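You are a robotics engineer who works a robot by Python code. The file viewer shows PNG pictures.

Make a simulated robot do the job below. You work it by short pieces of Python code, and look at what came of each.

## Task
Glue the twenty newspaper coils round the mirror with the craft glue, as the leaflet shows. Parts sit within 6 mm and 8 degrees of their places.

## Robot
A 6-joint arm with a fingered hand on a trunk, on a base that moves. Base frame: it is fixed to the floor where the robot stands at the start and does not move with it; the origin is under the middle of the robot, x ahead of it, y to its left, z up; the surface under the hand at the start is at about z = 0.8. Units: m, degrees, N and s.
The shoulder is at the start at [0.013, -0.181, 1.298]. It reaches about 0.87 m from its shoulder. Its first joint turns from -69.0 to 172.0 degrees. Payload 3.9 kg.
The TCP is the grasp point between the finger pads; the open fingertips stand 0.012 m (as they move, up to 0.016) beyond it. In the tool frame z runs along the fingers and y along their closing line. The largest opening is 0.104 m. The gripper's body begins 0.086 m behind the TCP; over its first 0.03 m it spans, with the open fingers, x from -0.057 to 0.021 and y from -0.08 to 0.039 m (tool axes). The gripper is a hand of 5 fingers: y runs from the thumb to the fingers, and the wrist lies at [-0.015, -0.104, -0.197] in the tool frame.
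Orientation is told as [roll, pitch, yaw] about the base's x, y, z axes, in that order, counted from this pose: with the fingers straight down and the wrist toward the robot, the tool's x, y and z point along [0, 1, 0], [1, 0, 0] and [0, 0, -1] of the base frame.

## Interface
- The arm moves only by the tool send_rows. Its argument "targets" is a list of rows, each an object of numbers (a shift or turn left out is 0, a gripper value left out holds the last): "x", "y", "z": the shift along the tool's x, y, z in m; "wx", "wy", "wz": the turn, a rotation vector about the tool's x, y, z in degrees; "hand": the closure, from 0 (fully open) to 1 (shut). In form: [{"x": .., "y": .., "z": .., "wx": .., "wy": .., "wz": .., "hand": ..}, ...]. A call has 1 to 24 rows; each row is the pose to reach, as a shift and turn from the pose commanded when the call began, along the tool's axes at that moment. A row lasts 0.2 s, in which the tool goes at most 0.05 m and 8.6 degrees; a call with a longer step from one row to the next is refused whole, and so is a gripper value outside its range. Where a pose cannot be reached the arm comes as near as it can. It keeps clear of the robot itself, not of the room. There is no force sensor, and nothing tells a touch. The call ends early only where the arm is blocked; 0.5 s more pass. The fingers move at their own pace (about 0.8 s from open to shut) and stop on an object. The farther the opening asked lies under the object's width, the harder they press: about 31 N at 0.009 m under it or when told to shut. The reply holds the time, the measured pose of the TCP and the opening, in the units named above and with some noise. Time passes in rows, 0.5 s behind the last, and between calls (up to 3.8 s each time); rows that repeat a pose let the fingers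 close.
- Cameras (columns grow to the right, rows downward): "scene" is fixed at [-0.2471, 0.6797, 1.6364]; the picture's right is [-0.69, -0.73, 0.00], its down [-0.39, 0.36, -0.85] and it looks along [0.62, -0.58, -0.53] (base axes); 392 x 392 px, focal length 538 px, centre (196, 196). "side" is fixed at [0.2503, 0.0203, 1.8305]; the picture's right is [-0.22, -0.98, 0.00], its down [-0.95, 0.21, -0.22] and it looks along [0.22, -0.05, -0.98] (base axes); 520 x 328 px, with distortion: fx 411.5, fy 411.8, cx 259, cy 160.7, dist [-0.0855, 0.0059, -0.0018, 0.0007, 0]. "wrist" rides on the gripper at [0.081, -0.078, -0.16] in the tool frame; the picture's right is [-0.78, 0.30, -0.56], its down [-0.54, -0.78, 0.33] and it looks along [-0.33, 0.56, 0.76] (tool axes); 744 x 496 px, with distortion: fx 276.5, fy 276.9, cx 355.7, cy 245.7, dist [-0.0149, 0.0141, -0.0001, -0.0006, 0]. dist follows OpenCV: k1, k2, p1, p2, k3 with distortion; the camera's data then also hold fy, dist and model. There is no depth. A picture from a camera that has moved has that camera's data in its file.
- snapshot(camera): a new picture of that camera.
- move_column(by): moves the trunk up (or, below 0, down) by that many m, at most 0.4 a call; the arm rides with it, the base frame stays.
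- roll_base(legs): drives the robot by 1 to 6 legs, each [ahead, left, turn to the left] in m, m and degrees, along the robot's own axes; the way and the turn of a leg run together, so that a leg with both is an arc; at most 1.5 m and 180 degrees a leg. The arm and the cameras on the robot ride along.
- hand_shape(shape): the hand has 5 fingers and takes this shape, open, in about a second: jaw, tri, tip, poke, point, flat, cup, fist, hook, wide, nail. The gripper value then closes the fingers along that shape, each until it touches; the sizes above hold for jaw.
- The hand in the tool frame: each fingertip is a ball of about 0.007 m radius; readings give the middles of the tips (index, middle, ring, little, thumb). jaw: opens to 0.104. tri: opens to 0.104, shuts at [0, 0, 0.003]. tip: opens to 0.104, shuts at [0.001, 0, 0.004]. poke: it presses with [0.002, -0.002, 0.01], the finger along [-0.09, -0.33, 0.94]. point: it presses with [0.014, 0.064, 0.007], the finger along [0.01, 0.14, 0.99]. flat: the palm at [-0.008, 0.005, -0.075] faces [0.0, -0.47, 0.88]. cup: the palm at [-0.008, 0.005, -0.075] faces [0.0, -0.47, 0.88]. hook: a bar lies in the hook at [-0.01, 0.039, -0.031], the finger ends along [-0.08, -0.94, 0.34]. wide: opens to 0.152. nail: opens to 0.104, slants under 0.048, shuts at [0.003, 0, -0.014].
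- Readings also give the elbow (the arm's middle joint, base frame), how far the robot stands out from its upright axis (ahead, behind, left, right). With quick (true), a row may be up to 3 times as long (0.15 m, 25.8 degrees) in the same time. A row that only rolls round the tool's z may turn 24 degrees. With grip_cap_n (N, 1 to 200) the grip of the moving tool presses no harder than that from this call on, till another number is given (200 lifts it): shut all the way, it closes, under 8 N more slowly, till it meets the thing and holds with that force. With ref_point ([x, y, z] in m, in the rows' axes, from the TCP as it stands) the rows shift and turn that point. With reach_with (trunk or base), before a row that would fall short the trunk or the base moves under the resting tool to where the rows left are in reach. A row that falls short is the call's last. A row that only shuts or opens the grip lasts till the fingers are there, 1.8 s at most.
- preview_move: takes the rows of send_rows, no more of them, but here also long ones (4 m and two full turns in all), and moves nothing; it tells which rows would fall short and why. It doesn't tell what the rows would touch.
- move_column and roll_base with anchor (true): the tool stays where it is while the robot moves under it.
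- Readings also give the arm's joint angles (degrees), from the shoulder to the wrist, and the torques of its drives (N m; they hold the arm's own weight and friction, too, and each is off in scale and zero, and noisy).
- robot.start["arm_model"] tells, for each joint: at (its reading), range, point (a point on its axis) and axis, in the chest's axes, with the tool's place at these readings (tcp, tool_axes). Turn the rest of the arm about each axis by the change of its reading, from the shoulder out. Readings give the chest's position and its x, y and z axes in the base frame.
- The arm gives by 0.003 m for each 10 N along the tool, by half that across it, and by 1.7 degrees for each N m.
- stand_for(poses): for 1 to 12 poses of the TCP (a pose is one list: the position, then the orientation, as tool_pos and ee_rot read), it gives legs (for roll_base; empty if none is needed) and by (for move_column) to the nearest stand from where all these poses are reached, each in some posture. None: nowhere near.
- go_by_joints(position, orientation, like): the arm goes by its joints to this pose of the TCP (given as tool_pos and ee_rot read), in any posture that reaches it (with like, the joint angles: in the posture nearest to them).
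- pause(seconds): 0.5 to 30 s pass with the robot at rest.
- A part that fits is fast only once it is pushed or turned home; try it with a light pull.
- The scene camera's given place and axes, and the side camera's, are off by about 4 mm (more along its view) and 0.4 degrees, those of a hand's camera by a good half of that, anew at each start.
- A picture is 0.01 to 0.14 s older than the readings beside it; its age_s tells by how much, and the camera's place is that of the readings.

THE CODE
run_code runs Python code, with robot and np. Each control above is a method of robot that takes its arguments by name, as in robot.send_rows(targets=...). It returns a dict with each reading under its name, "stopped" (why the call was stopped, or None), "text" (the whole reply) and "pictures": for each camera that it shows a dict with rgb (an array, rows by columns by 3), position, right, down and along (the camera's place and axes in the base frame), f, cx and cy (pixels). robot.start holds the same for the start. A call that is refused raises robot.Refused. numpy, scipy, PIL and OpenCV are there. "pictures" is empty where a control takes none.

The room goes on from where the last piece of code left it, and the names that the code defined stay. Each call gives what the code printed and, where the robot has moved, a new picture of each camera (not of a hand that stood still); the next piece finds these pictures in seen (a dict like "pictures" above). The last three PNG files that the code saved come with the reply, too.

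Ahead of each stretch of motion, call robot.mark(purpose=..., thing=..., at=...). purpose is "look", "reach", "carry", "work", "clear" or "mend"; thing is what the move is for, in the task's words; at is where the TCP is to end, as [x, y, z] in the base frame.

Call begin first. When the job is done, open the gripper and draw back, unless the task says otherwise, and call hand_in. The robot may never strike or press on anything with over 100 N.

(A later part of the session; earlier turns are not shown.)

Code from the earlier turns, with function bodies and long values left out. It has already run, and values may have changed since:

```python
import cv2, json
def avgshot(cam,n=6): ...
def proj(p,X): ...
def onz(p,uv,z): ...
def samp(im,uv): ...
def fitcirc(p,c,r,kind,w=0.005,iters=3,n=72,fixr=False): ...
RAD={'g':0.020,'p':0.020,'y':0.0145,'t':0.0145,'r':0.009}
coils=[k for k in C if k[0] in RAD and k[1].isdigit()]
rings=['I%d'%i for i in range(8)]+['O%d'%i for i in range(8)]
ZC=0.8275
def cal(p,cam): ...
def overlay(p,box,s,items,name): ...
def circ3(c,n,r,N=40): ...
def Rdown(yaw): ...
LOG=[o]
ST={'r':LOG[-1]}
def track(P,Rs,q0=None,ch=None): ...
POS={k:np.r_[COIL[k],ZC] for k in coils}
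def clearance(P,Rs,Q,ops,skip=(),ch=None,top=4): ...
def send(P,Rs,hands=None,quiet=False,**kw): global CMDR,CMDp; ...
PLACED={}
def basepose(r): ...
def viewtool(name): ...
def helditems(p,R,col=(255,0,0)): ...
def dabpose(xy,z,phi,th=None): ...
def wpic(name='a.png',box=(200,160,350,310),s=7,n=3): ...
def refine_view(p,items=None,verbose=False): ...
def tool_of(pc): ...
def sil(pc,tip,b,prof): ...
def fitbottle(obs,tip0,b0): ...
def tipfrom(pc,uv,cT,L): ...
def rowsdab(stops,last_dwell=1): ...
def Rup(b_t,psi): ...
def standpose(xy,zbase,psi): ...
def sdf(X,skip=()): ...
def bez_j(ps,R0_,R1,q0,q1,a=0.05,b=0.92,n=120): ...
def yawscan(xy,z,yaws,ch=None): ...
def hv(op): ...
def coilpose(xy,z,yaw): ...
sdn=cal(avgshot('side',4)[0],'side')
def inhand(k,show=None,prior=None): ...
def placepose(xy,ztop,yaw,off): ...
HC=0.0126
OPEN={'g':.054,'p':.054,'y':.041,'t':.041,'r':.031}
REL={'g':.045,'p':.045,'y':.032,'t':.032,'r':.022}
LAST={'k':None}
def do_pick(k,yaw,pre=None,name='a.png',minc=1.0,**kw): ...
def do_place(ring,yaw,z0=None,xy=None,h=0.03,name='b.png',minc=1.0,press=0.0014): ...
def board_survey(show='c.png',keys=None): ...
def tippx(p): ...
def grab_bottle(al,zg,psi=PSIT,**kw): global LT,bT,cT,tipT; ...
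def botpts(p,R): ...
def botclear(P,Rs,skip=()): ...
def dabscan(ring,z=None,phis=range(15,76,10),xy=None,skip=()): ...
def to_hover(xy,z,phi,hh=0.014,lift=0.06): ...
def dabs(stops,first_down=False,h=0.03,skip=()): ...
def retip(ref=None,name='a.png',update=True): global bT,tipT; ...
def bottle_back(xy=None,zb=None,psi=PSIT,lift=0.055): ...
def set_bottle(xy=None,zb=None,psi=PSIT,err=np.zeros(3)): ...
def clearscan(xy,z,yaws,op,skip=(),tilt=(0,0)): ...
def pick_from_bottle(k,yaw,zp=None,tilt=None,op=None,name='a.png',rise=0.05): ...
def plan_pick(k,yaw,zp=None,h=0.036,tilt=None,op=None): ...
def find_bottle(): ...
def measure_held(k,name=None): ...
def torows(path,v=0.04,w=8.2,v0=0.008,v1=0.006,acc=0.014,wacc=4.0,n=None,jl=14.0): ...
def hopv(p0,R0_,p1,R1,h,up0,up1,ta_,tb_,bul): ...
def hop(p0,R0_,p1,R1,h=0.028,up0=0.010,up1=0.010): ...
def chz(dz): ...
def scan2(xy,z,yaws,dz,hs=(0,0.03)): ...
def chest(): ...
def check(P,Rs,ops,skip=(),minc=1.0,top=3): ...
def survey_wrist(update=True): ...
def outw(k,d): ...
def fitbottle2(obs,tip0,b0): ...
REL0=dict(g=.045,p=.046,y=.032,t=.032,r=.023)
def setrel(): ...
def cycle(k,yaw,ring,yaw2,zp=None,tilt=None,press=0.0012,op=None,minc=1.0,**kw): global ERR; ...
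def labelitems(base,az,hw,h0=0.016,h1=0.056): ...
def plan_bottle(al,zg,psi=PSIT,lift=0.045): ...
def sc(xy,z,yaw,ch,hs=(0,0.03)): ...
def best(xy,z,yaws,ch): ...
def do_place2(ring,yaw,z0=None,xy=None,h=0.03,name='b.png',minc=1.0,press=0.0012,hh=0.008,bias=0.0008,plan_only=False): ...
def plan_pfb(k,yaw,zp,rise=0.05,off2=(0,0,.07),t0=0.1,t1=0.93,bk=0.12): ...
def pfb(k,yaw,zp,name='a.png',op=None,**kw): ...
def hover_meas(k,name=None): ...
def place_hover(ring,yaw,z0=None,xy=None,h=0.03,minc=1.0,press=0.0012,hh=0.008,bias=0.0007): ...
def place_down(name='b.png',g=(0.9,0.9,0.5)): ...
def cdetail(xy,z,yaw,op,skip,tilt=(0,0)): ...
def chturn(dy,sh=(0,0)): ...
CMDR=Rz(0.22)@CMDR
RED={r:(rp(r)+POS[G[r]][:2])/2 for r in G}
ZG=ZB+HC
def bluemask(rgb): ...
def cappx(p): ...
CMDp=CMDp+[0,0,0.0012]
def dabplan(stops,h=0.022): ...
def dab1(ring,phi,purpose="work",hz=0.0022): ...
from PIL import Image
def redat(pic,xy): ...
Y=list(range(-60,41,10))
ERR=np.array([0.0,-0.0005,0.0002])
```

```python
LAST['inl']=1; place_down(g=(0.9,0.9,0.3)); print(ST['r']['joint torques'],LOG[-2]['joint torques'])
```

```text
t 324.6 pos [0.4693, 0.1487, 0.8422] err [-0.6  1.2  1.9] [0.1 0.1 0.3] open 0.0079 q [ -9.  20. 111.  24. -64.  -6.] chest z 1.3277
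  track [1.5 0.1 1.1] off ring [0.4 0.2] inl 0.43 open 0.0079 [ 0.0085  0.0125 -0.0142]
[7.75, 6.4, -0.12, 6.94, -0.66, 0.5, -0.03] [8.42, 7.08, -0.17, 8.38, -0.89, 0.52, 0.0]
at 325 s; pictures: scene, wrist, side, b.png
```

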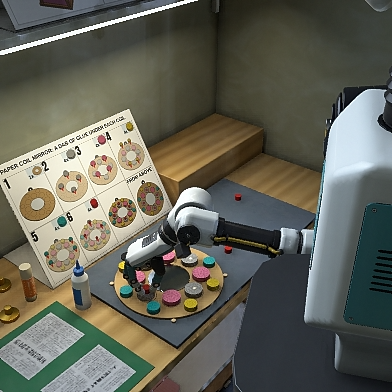

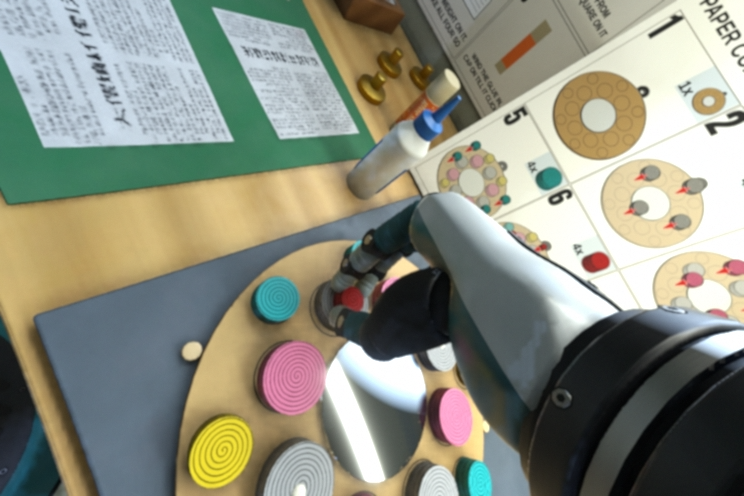

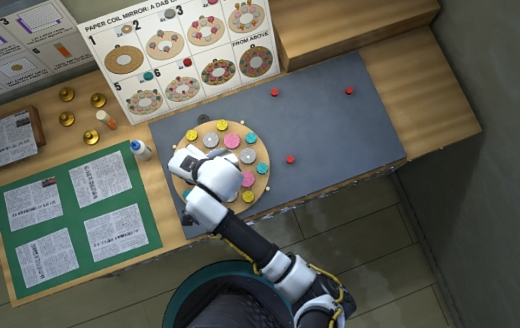

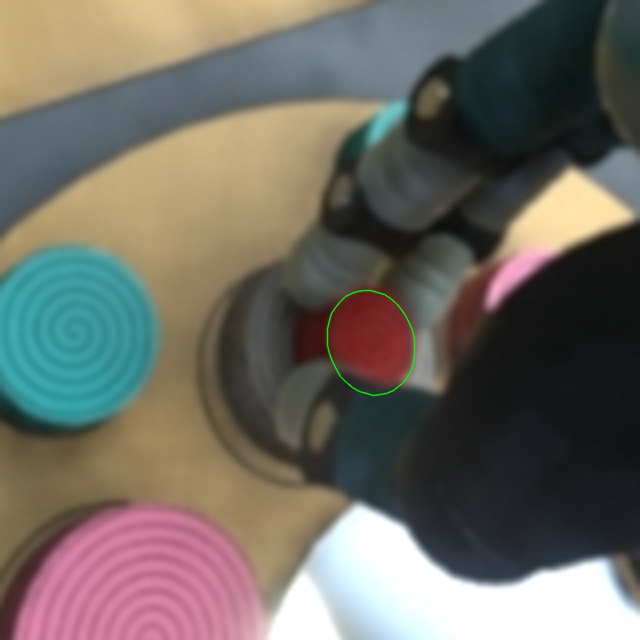

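```python
REL0['r']=0.025; POS['r3']=np.r_[RED['I2'],ZG+HC]
def pick_red(k,yaw,name='c.png',h=0.026):
    global ERR
    setrel(); P,Rs,ops,H=plan_pick(k,yaw,zp=ZC+0.0009,h=h); print('pick',k); prev=LAST['k']
    under=[x for x in PLACED if PLACED[x]==PLACED[prev]]
    check(P[:3],Rs[:3],ops[:3],skip=[k,'table','board']+under,minc=0); Q,_=track(P,Rs); c=clearance(P[3:-1],Rs[3:-1],Q[3:-1],ops[3:-1],(k,'table','board')); print(c); assert c[0][0]>3
    check(P[:-1],Rs[:-1],ops[:-1],skip=[k,'table','board']+under,minc=0)
    robot.mark(purpose="reach",thing="red coil",at=P[-1].round(3).tolist())
    send(P,Rs,hands=H,grip_cap_n=8)
    off,f=measure_held(k,name); LAST.update(k=k,off=off,Rrel=np.eye(3))
    assert 0.005<ST['r']['opening']<0.016 and np.linalg.norm(off[:2])<0.004 and -0.001<off[2]<0.003,'grip odd'
ERR=np.array([0.0004,-0.0003,0.0]); pick_red('r1',-8)
place_hover('I4',-3,z0=ZG,xy=RED['I4'],h=0.026,hh=0.007,bias=0.0005)
```

```text
release at 0.0250
  hop (0.03, 0.95, 0)
pick r1
  rows 3 ik 0.0000 qend [ -9.  26. 113.  26. -64.  -0.] j1min 20 smin 80 dq 4 [(6.0, 't2', 'h4', 0), (11.2, 'p2', 'h8', 0), (15.9, 'p1', 'h4', 0)]
[(14.5, 'box', 'h13', 9), (19.1, 'card', 'h1', 8), (22.9, 'p1', 'h0', 0), (24.5, 'g3', 'h0', 1)]
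  rows 13 ik 0.0000 qend [  3.  42.  70.  20. -47.  38.] j1min 20 smin 71 dq 9 [(6.0, 't2', 'h4', 0), (11.2, 'p2', 'h8', 0), (14.5, 'box', 'h13', 12)]
t 329.6 pos [0.6493, -0.1033, 0.8259] err [1.3 2.5 2.2] [-0.  -0.1  0.1] open 0.0069 q [  3.  42.  71.  20. -47.  38.] chest z 1.3262
  track err [3.  3.1 1.7] in hand [-4.2  2.2  2.6] inl 0.38 open 0.0069 tips y [ 0.005   0.0124 -0.0139]
Traceback (most recent call last):
  File "code148", line 12, in <module>
    ERR=np.array([0.0004,-0.0003,0.0]); pick_red('r1',-8)
                                        ~~~~~~~~^^^^^^^^^
  File "code148", line 11, in pick_red
    assert 0.005<ST['r']['opening']<0.016 and np.linalg.norm(off[:2])<0.004 and -0.001<off[2]<0.003,'grip odd'
           ^^^^^^^^^^^^^^^^^^^^^^^^^^^^^^^^^^^^^^^^^^^^^^^^^^^^^^^^^^^^^^^^^^^^^^^^^^^^^^^^^^^^^^^^
AssertionError: grip odd
at 330 s; pictures: scene, wrist, side, c.png
```

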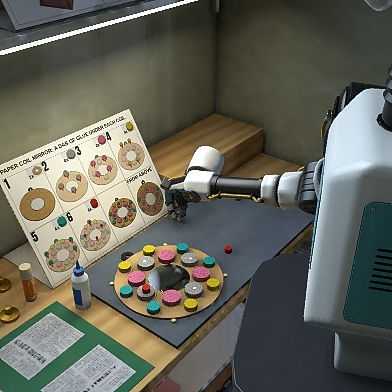

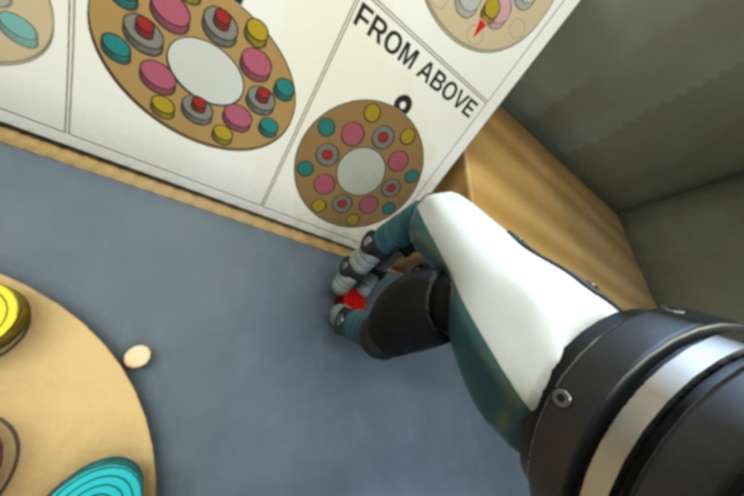

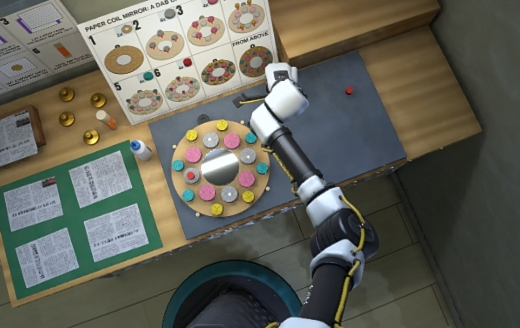

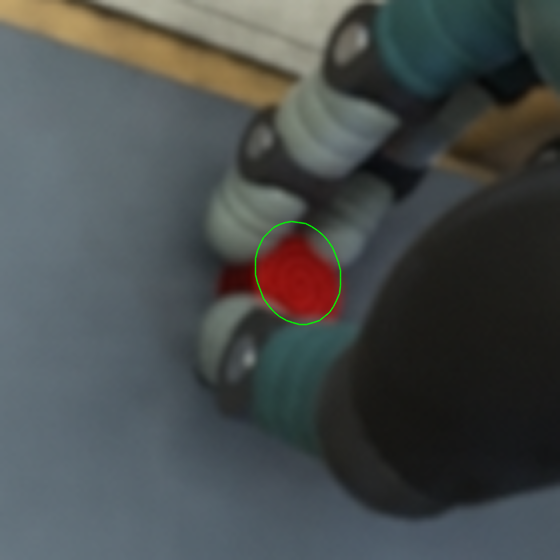

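```python
pn=CMDp+CMDR@np.array([-0.0042,0.0010,0.0017])
robot.mark(purpose="mend",thing="red coil",at=pn.round(3).tolist())
send(np.array([CMDp,(CMDp+pn)/2,pn,pn,pn,pn]),np.array([CMDR]*6),hands=[hv(0.030)]*4+[1.0]*2,grip_cap_n=8)
off,f=measure_held('r1','c.png'); LAST.update(k='r1',off=off,Rrel=np.eye(3))
```

```text
t 333.7 pos [0.6485, -0.1076, 0.8221] err [0.1 2.5 0.1] [-0.  -0.1  0.1] open 0.0094 q [  3.  42.  70.  20. -46.  38.] chest z 1.3262
  track err [0.5 1.3 1.5] in hand [-0.1 -2.3  0.7] inl 0.43 open 0.0094 tips y [ 0.0042  0.0112 -0.0151]
at 334 s; pictures: scene, wrist, side, c.png
```

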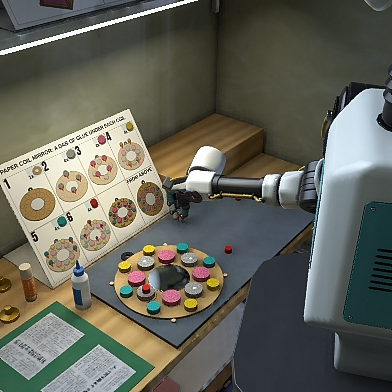

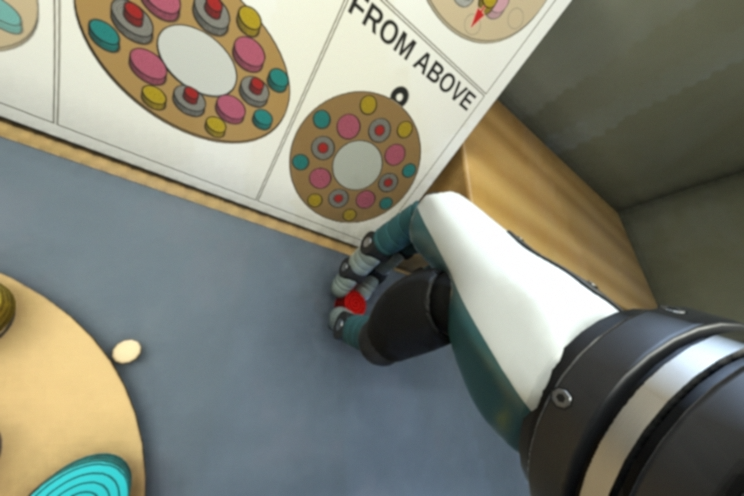

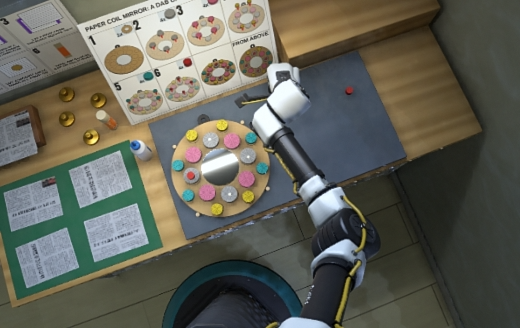

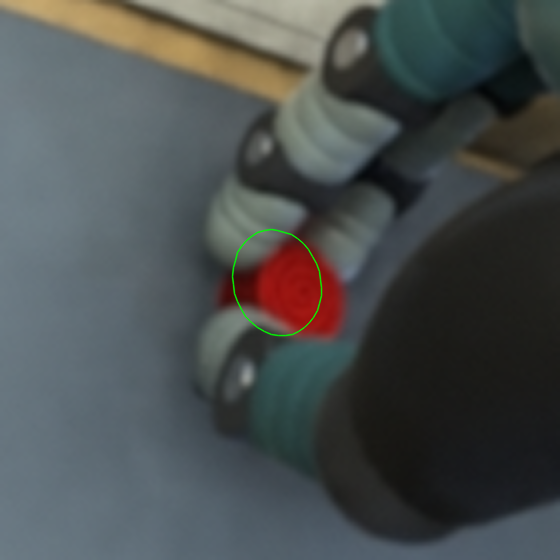

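```python
p,_=avgshot('wrist',8); wv,n=refine_view(p,[x for x in rings+coils if x!='r1']); pt,Rt=tool_of(wv); F=np.array(ST['r']['fingertips']); print(F,n,pt)
c=onz(wv,np.array([355.0,302.6]),ZC)[0]; print(c,(Rt.T@(c-pt)*1e3).round(1))
items=[(circ3(c,[0,0,1],0.009),(0,255,0)),(circ3(c-[0,0,HC],[0,0,1],0.009),(255,255,0))]
for j in (0,1,4):
    t=pt+Rt@F[j]; items.append((circ3(t,(t-wv['position'])/np.linalg.norm(t-wv['position']),0.007),(0,255,255)))
overlay(wv,(320,270,390,335),12,items,'a.png'); overlay(wv,(320,270,390,335),12,[],'b.png')
```

```text
[[ 0.0081  0.0042  0.0032]
 [-0.009   0.0112  0.0045]
 [-0.0243 -0.0062 -0.0621]
 [-0.035  -0.0084 -0.0676]
 [ 0.0002 -0.0151  0.0029]] 0 [ 0.6489 -0.1088  0.8235]
[ 0.6467 -0.1132  0.8228] [-4.7 -1.6  0.7]
at 334 s; pictures: a.png, b.png
```

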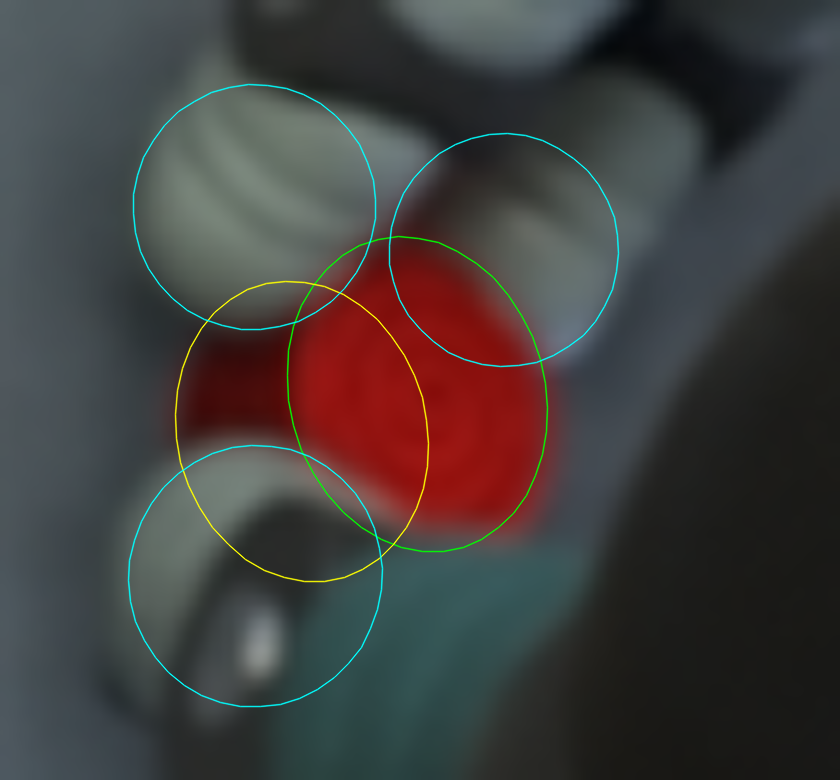

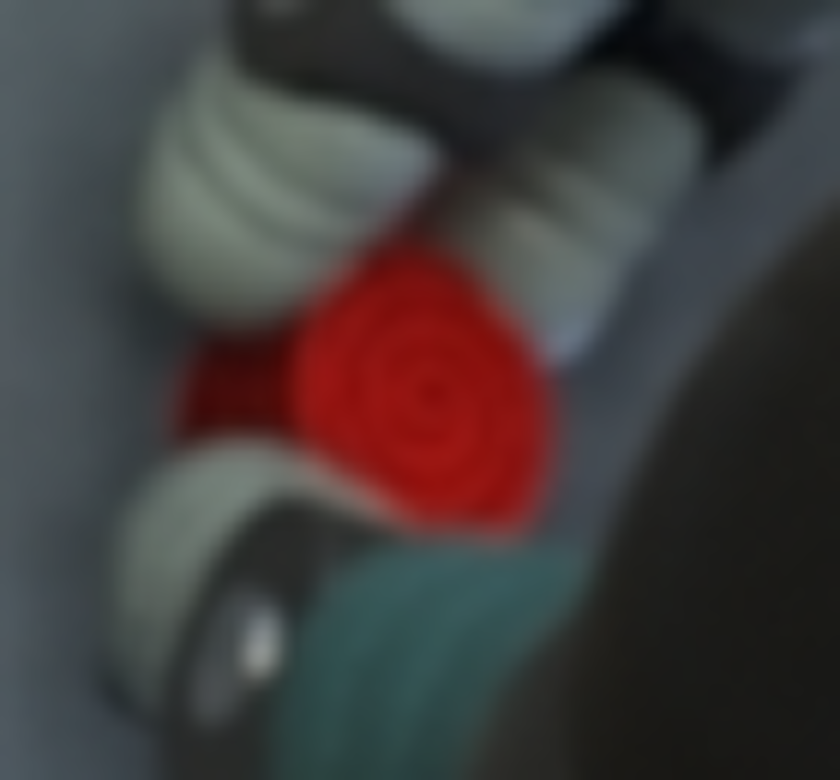

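```python
def fitred(wv,c0,w=0.006):
    g=np.arange(-0.02,0.02,0.00025); X,Y_=np.meshgrid(g,g,indexing='ij'); Pn=np.c_[X.ravel()+c0[0],Y_.ravel()+c0[1],np.full(X.size,c0[2])]
    v=np.nan_to_num(samp(wv['rgb'],proj(wv,Pn))).reshape(len(g),len(g),3); red=v[...,0]-np.maximum(v[...,1],v[...,2])
    top=np.percentile(red[(np.hypot(X,Y_)<0.012)&(red>20)],75); m=np.clip((red/top-0.55)/0.2,0,1).astype(np.float32)
    kk=np.arange(-52,53)*0.00025; rr=np.hypot(*np.meshgrid(kk,kk)); K=np.where(rr<0.0088,1.0-0.3*(rr/0.0088)**2*0,np.where(rr<0.013,-2.0,0)).astype(np.float32)
    S_=cv2.filter2D(m,-1,K,borderType=cv2.BORDER_CONSTANT); S_[np.hypot(X,Y_)>w]=-1e9; wt=np.clip(S_-0.985*S_.max(),0,None)
    return dict(c=np.r_[c0[0]+(wt*X).sum()/wt.sum(),c0[1]+(wt*Y_).sum()/wt.sum(),c0[2]],inl=float(S_.max()/(K>0).sum()))
_fitcirc=fitcirc
def fitcirc(p,c,r,kind,**kw):
    if kind=='top' and abs(r-RAD['r'])<1e-6 and p['rgb'].shape[1]==744:
        uv=proj(p,c)[0]
        if not(30<uv[0]<714 and 30<uv[1]<466): return None
        try: return fitred(p,np.array(c,float))
        except Exception: return None
    return _fitcirc(p,c,r,kind,**kw)
f=fitred(wv,c); off=Rt.T@(f['c']-pt); print(f,(off*1e3).round(1)); LAST.update(off=off)
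assert np.linalg.norm(off-[-0.005,-0.0015,0.0007])<0.0012
place_hover('I4',-3,z0=ZG,xy=RED['I4'],h=0.026,hh=0.007,bias=0.0005)
```

```text
{'c': array([ 0.6458, -0.1134,  0.8228]), 'inl': 0.7851138562002312} [-5.  -2.5  0.7]
  hop (0.03, 0.95, 0)
place r1 on I4
  rows 13 ik 0.0000 qend [-24.  12. 119. -15. -67.  46.] j1min 12 smin 65 dq 9 [(12.4, 'y1', 'h8', 12), (13.4, 'p2', 'h0', 11), (15.0, 'box', 'h7', 0)]
t 337.1 pos [0.4119, 0.0668, 0.8458] err [ 0.7 -0.2 -1.1] [-0.1  0.1 -0.3] open 0.0086 q [-23.  12. 119. -15. -68.  46.] chest z 1.3278
Traceback (most recent call last):
  File "code107", line 16, in place_hover
    f,off,pt=hover_meas(k,'a.png'); e=f['c']-(ctop+[0,0,hh]); LAST.update(e=e,off2=off,inl=f['inl']); print('  hover err',(e*1e3).round(1))
             ~~~~~~~~~~^^^^^^^^^^^
  File "code107", line 2, in hover_meas
    p,wv,pt,Rt=inhand(k); F=np.array(ST['r']['fingertips']); r=RAD[k[0]]
               ~~~~~~^^^
  File "code47", line 8, in inhand
    p,_=avgshot('wrist',3); wv,n=refine_view(p,[x for x in rings+coils if x!=k]); pt,Rt=tool_of(wv)
                                 ~~~~~~~~~~~^^^^^^^^^^^^^^^^^^^^^^^^^^^^^^^^^^^^
  File "code36", line 18, in refine_view
    if f and f['inl']>=0.55 and abs(f['r']-r)<0.0012: X.append(c);U.append(f['uv'])
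                                    ~^^^^^
KeyError: 'r'
at 337 s; pictures: scene, wrist, side
```

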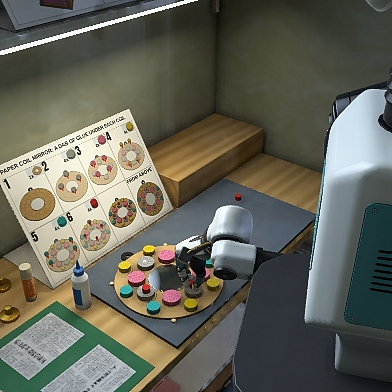

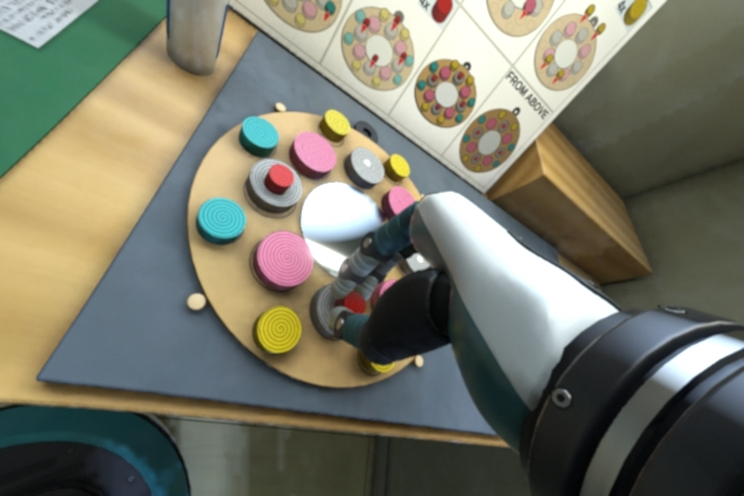

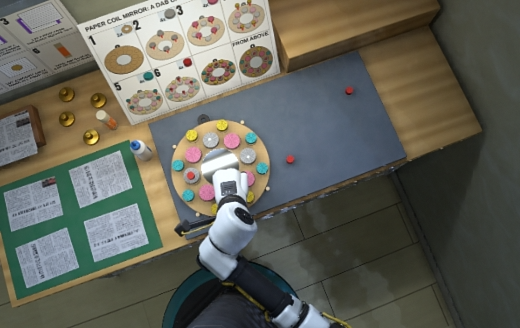

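```python
def fitcirc(p,c,r,kind,**kw):
    if kind=='top' and kw.get('fixr') and abs(r-RAD['r'])<1e-6 and p['rgb'].shape[1]==744:
        uv=proj(p,c)[0]
        if not(30<uv[0]<714 and 30<uv[1]<466): return None
        try: return fitred(p,np.array(c,float))
        except Exception: return None
    return _fitcirc(p,c,r,kind,**kw)
f,off,pt=hover_meas('r1','a.png'); e=f['c']-(LAST['ctop']+[0,0,LAST['hh']]); LAST.update(e=e,off2=off,inl=f['inl']); print('  hover err',(e*1e3).round(1))
print(survey_wrist(update=False))
```

```text
  hover in hand [-5.4 -2.8  0.7] inl 0.69 open 0.0086 tips y [ 0.0027  0.0112 -0.0151] track [ 2.1  0.2 -1.8]
  hover err [ 2.  -0.2 -2.2]
{'g3': ('I0', [0.9, -1.6], 0.81), 'g1': ('I2', [4.5, 0.7], 0.9), 'p2': ('I3', [1.7, -1.2], 0.88), 'p1': ('I1', [1.6, 0.7], 0.82), 'y1': ('O3', [-0.3, 1.6], 0.99), 'y2': ('O7', [5.4, -1.2], 0.76), 'y4': ('O0', [6.3, 0.7], 0.79), 't2': ('O1', [0.8, 0.9], 0.65), 't1': ('O2', [0.2, -0.2], 0.78), 'r3': ('I2', [1.9, 1.1], 0.92)}
at 337 s; pictures: a.png
```

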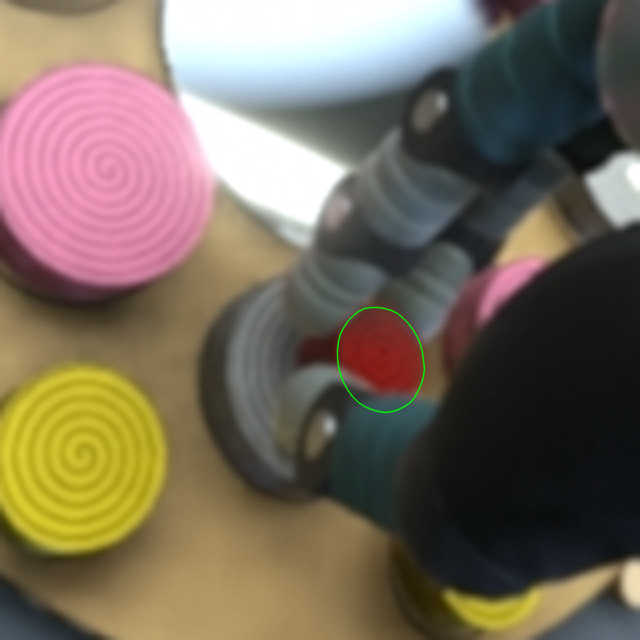

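```python
LAST['e']=LAST['e']+CMDR[:,1]*0.001; LAST['off2']=LAST['off2']+[0,0.001,0]
place_down(g=(0.9,0.9,0.3)); print(ST['r']['joint torques'],LOG[-2]['joint torques'])
```

```text
t 338.1 pos [0.4089, 0.0672, 0.8418] err [ 0.5 -0.1  1.2] [-0.1  0.1 -0.3] open 0.0087 q [-24.  12. 119. -15. -67.  46.] chest z 1.3279
  track [ 1.7 -1.   0.3] off ring [-2.  -0.9] inl 0.70 open 0.0087 [ 0.0027  0.0112 -0.0151]
[2.99, 5.53, -0.21, 7.73, -1.32, 0.4, 0.03] [3.53, 4.87, -0.2, 8.24, -1.32, 0.42, -0.02]
at 338 s; pictures: scene, wrist, side, b.png
```

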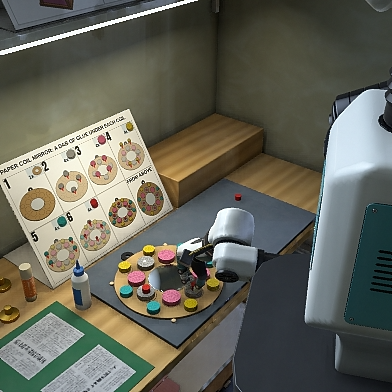

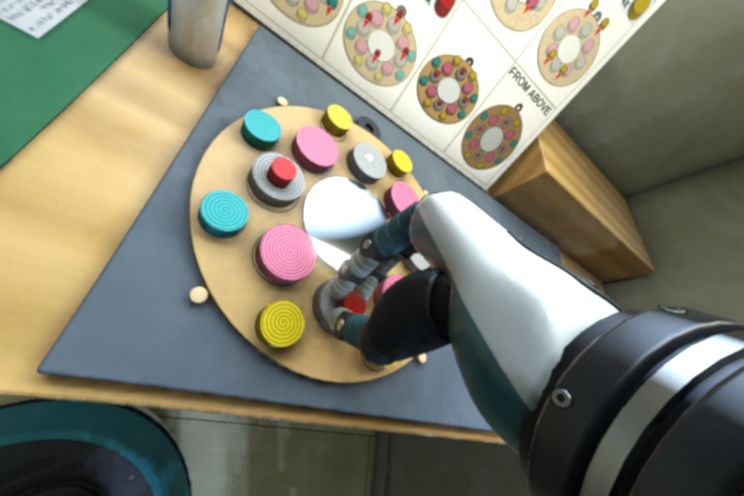

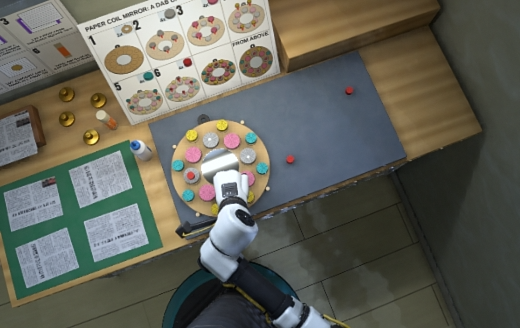

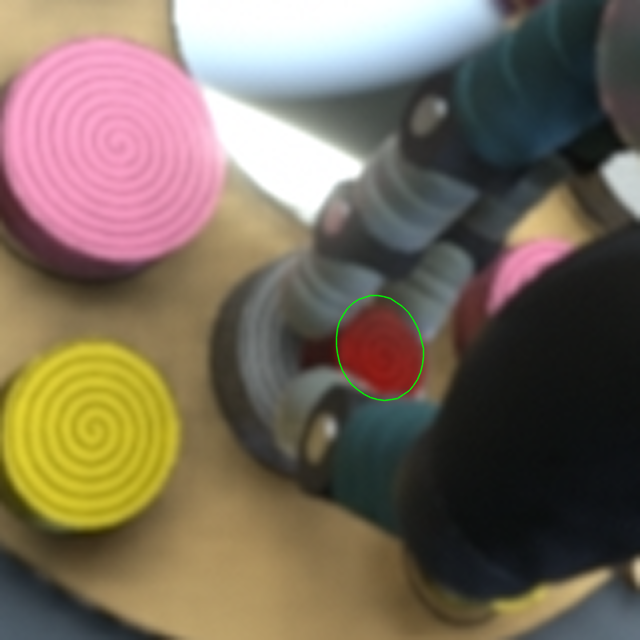

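```python
POS['r1']=np.r_[RED['I4']+[-0.001,-0.0008],ZG+HC]
def pick_red2(k,yaw,name='c.png',h=0.022,prepress=0.001,hh=0.009):
    global CMDp
    setrel(); prev=LAST['k']; under=[x for x in PLACED if PLACED[x]==PLACED[prev]]
    R=Rdown(yaw); pg=np.r_[POS[k][:2],ZC+0.0009]+R[:,1]*0.0012-R[:,0]*0.0005; ph=pg+[0,0,hh]; p0=CMDp-[0,0,prepress]
    a,b=torows(hop(p0,CMDR,ph,R,h=h,up0=0.016,up1=0.008),v=0.045,v0=0.008,v1=0.004,acc=0.013,w=8.5,wacc=8)
    P=np.r_[[p0],a]; Rs=np.r_[[CMDR],b]; ops=np.array([REL['r']]*4+[0.032]*(len(a)-3)); print('pick',k)
    Q,_=track(P,Rs); c=clearance(P[3:],Rs[3:],Q[3:],ops[3:],('table','board')); print(c); assert c[0][0]>2.5
    check(P,Rs,ops,skip=[k,'table','board']+under,minc=0)
    if prepress:
        robot.mark(purpose="work",thing="red coil",at=p0.round(3).tolist()); o=send(np.array([p0]),np.array([CMDR])); print(o['joint torques'])
    robot.mark(purpose="reach",thing="red coil",at=pg.round(3).tolist())
    send(P,Rs,hands=[hv(x) for x in ops],grip_cap_n=8)
    p,wv,pt,Rt=inhand(k); f=fitred(wv,POS[k]); want=f['c']+[0,0,0.0009+hh]+R[:,1]*0.0012-R[:,0]*0.0005; e=pt-want
    e[2]=0.5*e[2]+0.5*(ST['r']['tool_pos'][2]-0.0005-want[2]); print('  coil seen',((f['c']-POS[k])*1e3).round(1),'inl %.2f'%f['inl'],'hover err',(e*1e3).round(1))
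    overlay(wv,(280,230,420,370),4,[(circ3(f['c'],[0,0,1],0.009),(0,255,0))],'b.png')
    assert f['inl']>0.6 and np.abs(e).max()<0.005
    p2=pg-e*[0.9,0.9,0.7]
    send(np.array([p2+[0,0,hh*0.5],p2+[0,0,0.001],p2,p2,p2]),np.array([R]*5),hands=[hv(0.032)]*3+[1.0]*2,grip_cap_n=8)
    off,f=measure_held(k,name); LAST.update(k=k,off=off,Rrel=np.eye(3))
pick_red2('r4',-42)
```

```text
release at 0.0250
  hop (0.03, 0.95, 0)
pick r4
[(6.2, 'r4', 'h8', 5), (19.7, 't4', 'h0', 1), (19.9, 'p3', 'h0', 0), (20.9, 'y3', 'h8', 0)]
  rows 9 ik 0.0000 qend [-30.  43. 108.  -1. -76.  98.] j1min 12 smin 54 dq 12 [(11.2, 'y1', 'h8', 0), (13.6, 'p2', 'h0', 0), (17.5, 'p3', 'h4', 0)]
t 338.4 pos [0.409, 0.0672, 0.8416] err [ 0.6 -0.1  2. ] [-0.1  0.1 -0.3] open 0.0087 q [-24.  12. 119. -15. -67.  46.] chest z 1.3279
[2.51, 3.82, -0.13, 7.29, -1.21, 0.41, -0.04]
t 341.3 pos [0.4634, -0.1044, 0.8326] err [-0.   1.3 -0.1] [ 0.4 -0.1  0.3] open 0.0324 q [-30.  43. 108.  -1. -75.  98.] chest z 1.3274
  coil seen [-0.3  0.1  0. ] inl 0.87 hover err [ 0.5 -0.  -0.3]
t 344.0 pos [0.4635, -0.1047, 0.8229] err [ 0.5  0.9 -1. ] [0.3 0.  0.3] open 0.0132 q [-30.  41. 106.  -2. -74.  97.] chest z 1.3274
  track err [-0.3 -0.3  0.2] in hand [0.9 2.4 1.3] inl 0.74 open 0.0132 tips y [ 0.0145  0.0126 -0.0118]
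at 344 s; pictures: scene, wrist, side, b.png, c.png
```

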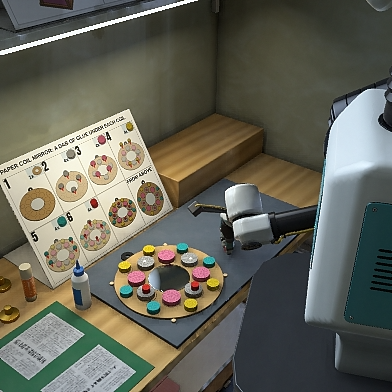

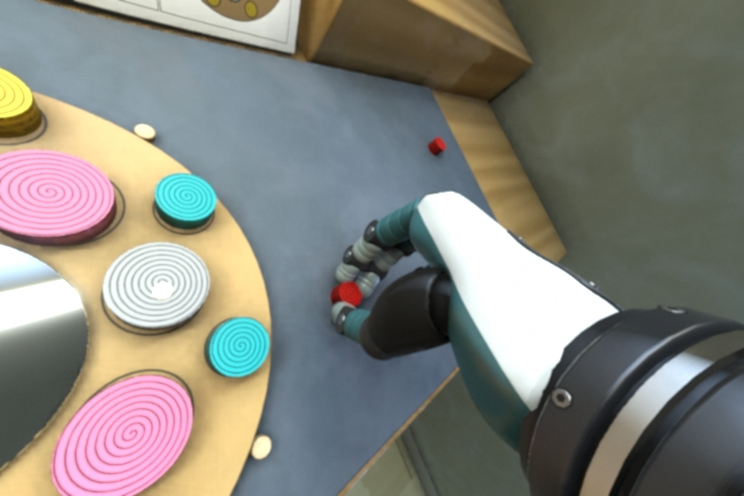

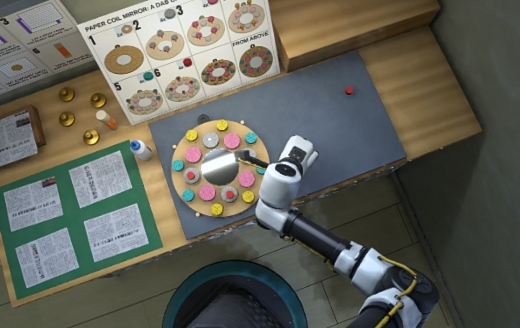

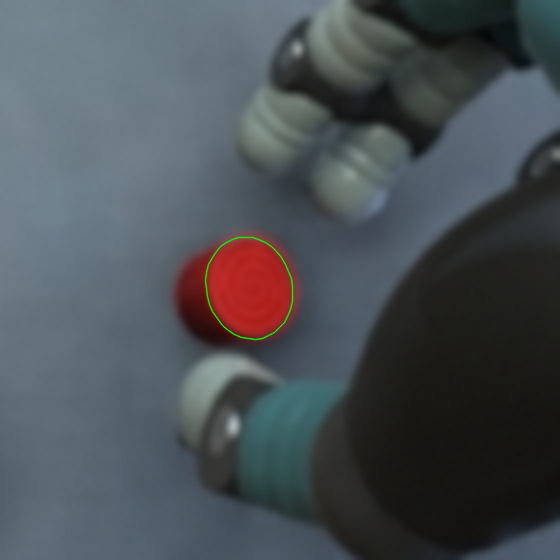

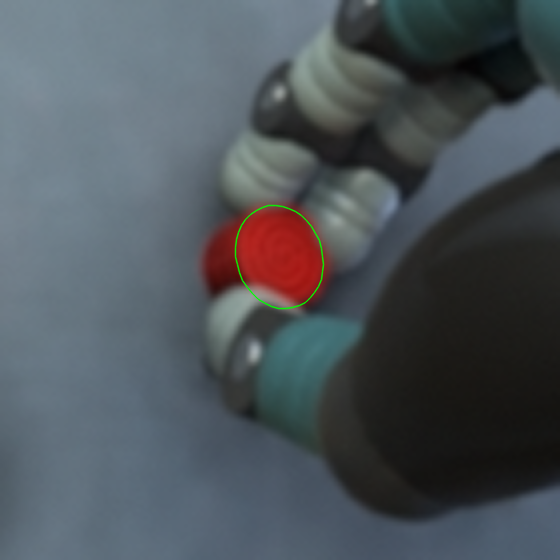

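```python
EPLACE=np.array([0.0004,-0.0002,0.0002])
place_hover('I6',-40,z0=ZG,xy=RED['I6']+[-0.0004,0],h=0.022,hh=0.007,bias=0.0003,press=0.0018)
assert np.linalg.norm((LAST['off2']-LAST['off'])[:2])<0.0035
place_down(g=(0.9,0.9,0.3)); print(ST['r']['joint torques'],LOG[-2]['joint torques'])
```

```text
hop (0.03, 0.95, 0)
place r4 on I6
  rows 9 ik 0.0000 qend [-10.  21. 104. -16. -85.  78.] j1min 21 smin 52 dq 9 [(10.0, 't3', 'h0', 8), (12.4, 'p3', 'h8', 8), (20.3, 'p4', 'h0', 8)]
t 345.9 pos [0.4888, 0.0007, 0.8463] err [-0.5  1.2 -0.9] [0.3 0.2 0.2] open 0.013 q [-10.  21. 105. -15. -86.  78.] chest z 1.3269
  hover in hand [0.5 2.5 1.3] inl 0.75 open 0.013 tips y [ 0.0145  0.0126 -0.0118] track [0.2 0.7 0.1]
  hover err [-0.3  0.5 -0.1]
t 347.0 pos [0.4909, -0.0003, 0.8417] err [1.3 0.7 1.5] [0.3 0.  0.2] open 0.013 q [-10.  21. 104. -16. -84.  78.] chest z 1.3269
  track [0.3 0.6 1.2] off ring [-0.2  0.2] inl 0.82 open 0.013 [ 0.0128  0.0126 -0.012 ]
[6.17, 8.4, -0.14, 6.43, -1.08, 0.22, 0.04] [6.44, 8.78, -0.05, 7.85, -1.58, 0.22, 0.08]
at 347 s; pictures: scene, wrist, side, a.png, b.png
```

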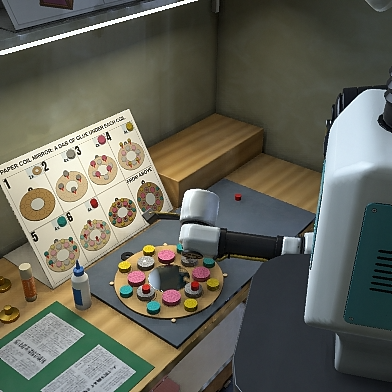

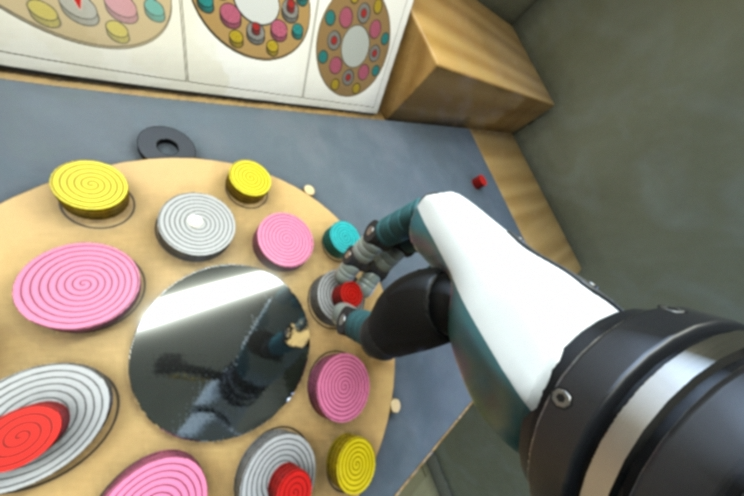

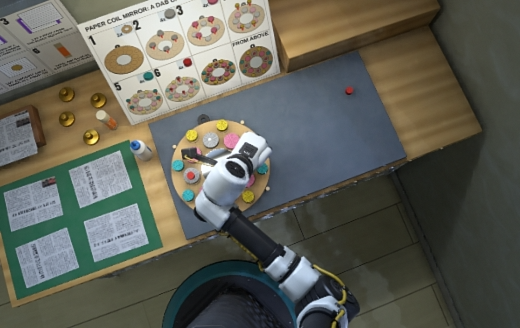

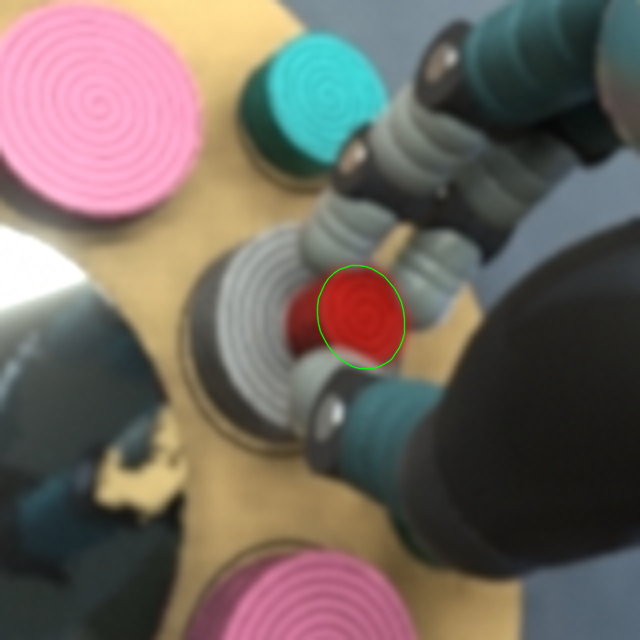

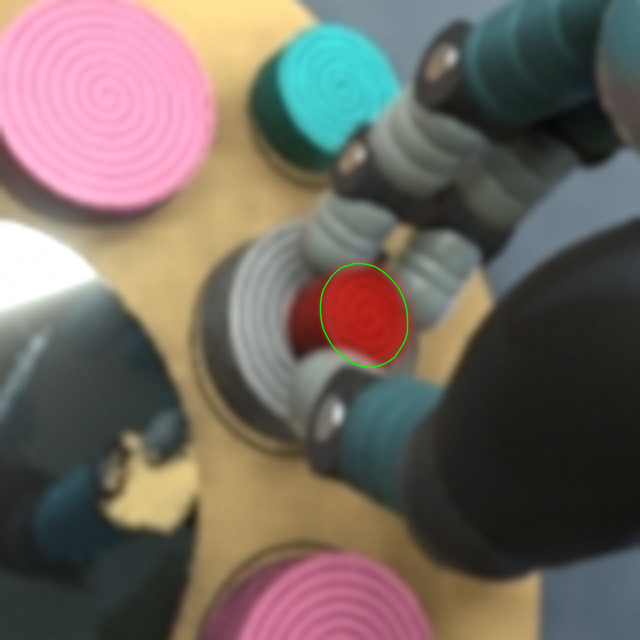

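```python
pick_red2('r2',-32,prepress=0)
```

```text
release at 0.0250
  hop (0.03, 0.95, 0)
pick r2
[(6.2, 'r2', 'h8', 8), (27.8, 'g2', 'h8', 0), (29.1, 'r4', 'h8', 0), (31.3, 't3', 'h0', 0)]
  rows 12 ik 0.0000 qend [-10.  57.  59.  30. -39.  59.] j1min 21 smin 45 dq 11 [(9.6, 't3', 'h0', 0), (12.7, 'p3', 'h8', 0), (20.5, 'p4', 'h0', 0)]
t 351.3 pos [0.6134, -0.2992, 0.8319] err [ 1.8  1.8 -0.8] [ 0.1 -0.2 -0.1] open 0.0321 q [-11.  57.  60.  30. -39.  61.] chest z 1.3273
  coil seen [ 0.1 -0.6  0. ] inl 0.69 hover err [ 1.5  1.6 -0.1]
t 354.0 pos [0.6099, -0.3018, 0.8246] err [-0.3  0.6  0.9] [ 0.1 -0.2 -0.1] open 0.0119 q [-10.  55.  58.  29. -38.  60.] chest z 1.3274
  track err [ 0.9  2.1 -1. ] in hand [ 3.9 -0.8 -0.1] inl 0.51 open 0.0119 tips y [ 0.0131  0.0095 -0.0141]
at 354 s; pictures: scene, wrist, side, b.png, c.png
```

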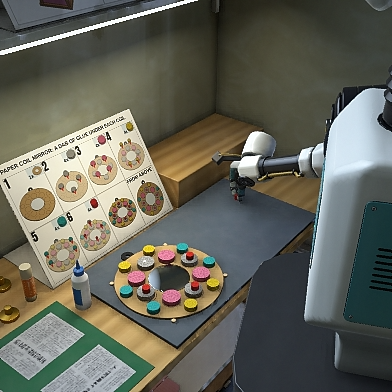

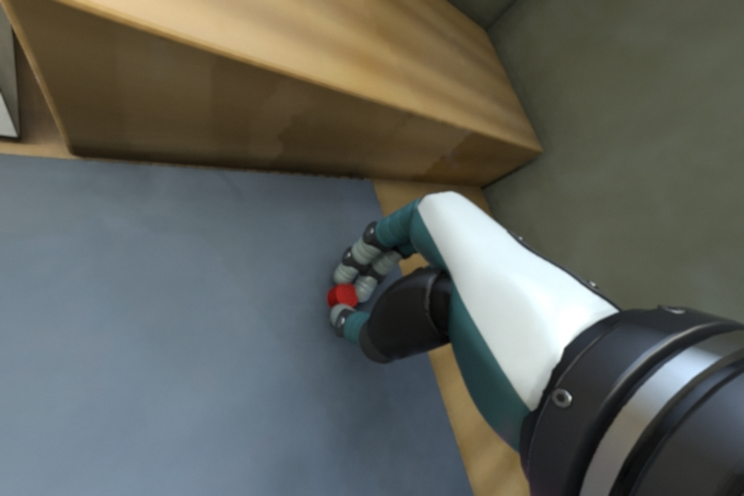

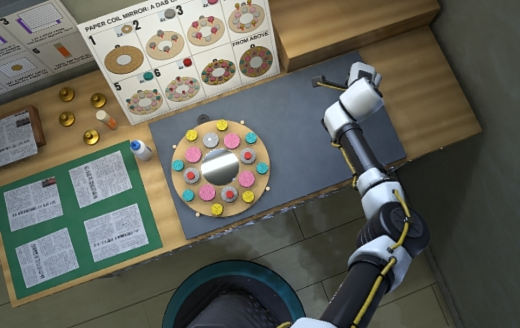

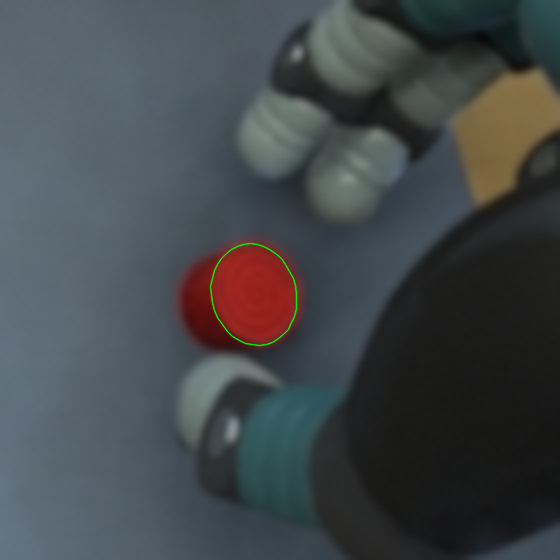

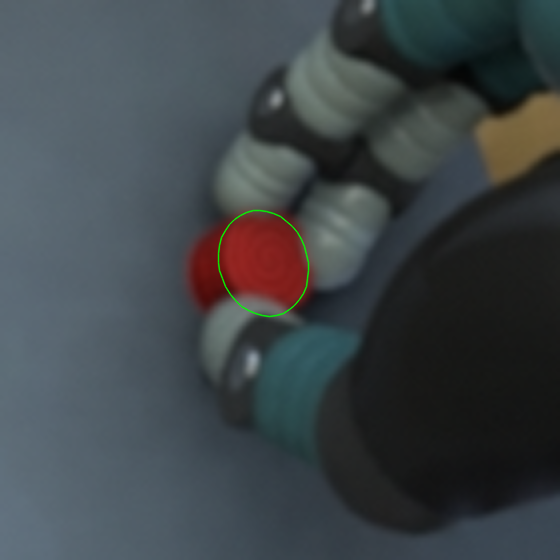

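```python
p,_=avgshot('wrist',16); wv=cal(p,'wrist'); pt,Rt=tool_of(wv)
c=onz(wv,np.array([280+268/4,230+260/4]),ZC)[0]; print((Rt.T@(c-pt)*1e3).round(1))
g=np.linspace(-0.011,0.011,440); X,Y_=np.meshgrid(-g,-g,indexing='ij')
v=samp(wv['rgb'],proj(wv,np.c_[X.ravel()+c[0],Y_.ravel()+c[1],np.full(X.size,ZC)])).reshape(440,440,3)
from scipy.ndimage import gaussian_filter
L=v.sum(2); Hh=gaussian_filter(L,4)-gaussian_filter(L,22); Image.fromarray(np.clip(128+Hh*14,0,255).astype(np.uint8)).resize((660,660)).save('a.png')
# handedness by correlation with an Archimedean spiral
def hand_(L,X,Y_,rmax=0.0065):
    best={}
    for sgn in (1,-1):
        b=(0,)
        for dx in np.arange(-.0015,.0016,.0003):
            for dy in np.arange(-.0015,.0016,.0003):
                r=np.hypot(X-dx,Y_-dy); th=np.arctan2(Y_-dy,X-dx); m=r<rmax
                for pitch in np.arange(0.0016,0.0032,0.0001):
                    a=abs((L[m]*np.exp(1j*(2*np.pi*r[m]/pitch-sgn*th[m]))).mean())
                    if a>b[0]: b=(round(a,2),round(dx,4),round(dy,4),round(pitch,4))
        best[sgn]=b
    return best
print(hand_(Hh[::5,::5],X[::5,::5],Y_[::5,::5]))
```

```text
[ 3.4 -0.2 -0.1]
{1: (np.float64(1.48), np.float64(-0.0015), np.float64(-0.0009), np.float64(0.0028)), -1: (np.float64(1.43), np.float64(0.0003), np.float64(-0.0006), np.float64(0.0024))}
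at 354 s; pictures: a.png
```

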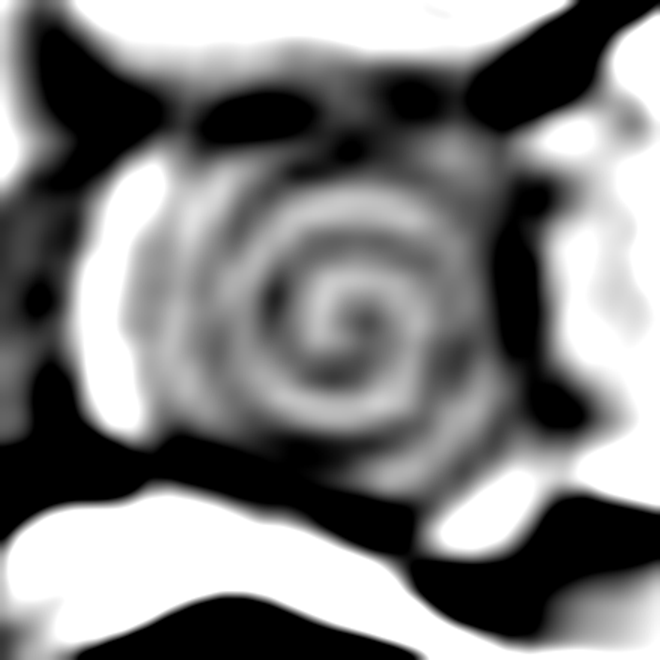

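```python
LAST['off']=np.array([0.0034,-0.0003,0.0003])
place_hover('I0',-22,z0=ZG,xy=RED['I0']+[0.0003,0.0003],h=0.022,hh=0.007,bias=0.0003,press=0.0018)
assert np.linalg.norm((LAST['off2']-LAST['off'])[:2])<0.0035 and LAST['inl']>0.45
LAST['inl']=1; place_down(g=(0.9,0.9,0.3)); print(ST['r']['joint torques'],LOG[-2]['joint torques'])
```

```text
hop (0.03, 0.95, 0)
place r2 on I0
  rows 15 ik 0.0000 qend [  3.  14.  92. -17. -74.  58.] j1min 14 smin 47 dq 8 [(5.6, 'y2', 'h4', 14), (15.3, 'p4', 'h4', 13), (19.5, 'p1', 'h8', 14)]
t 357.6 pos [0.5526, 0.0793, 0.8464] err [-0.1  0.1  0.2] [-0.1 -0.1 -0.1] open 0.0106 q [  3.  14.  93. -17. -75.  58.] chest z 1.3263
  hover in hand [ 4.2 -0.9  0.3] inl 0.78 open 0.0106 tips y [ 0.0135  0.0093 -0.0139] track [ 0.4  0.4 -0. ]
  hover err [-0.2  1.6 -0.2]
t 358.7 pos [0.5547, 0.0783, 0.8422] err [1.8 0.5 2.9] [ 0.  -0.4  0. ] open 0.0107 q [  3.  14.  92. -17. -74.  58.] chest z 1.328
  track [ 0.9 -0.4  2.7] off ring [ 0.4 -1.6] inl 0.81 open 0.0107 [ 0.0119  0.0093 -0.0139]
[9.05, 5.95, -0.13, 5.71, -0.72, 0.11, -0.02] [12.06, 7.76, -0.16, 7.76, -1.34, 0.41, 0.06]
at 359 s; pictures: scene, wrist, side, a.png, b.png
```

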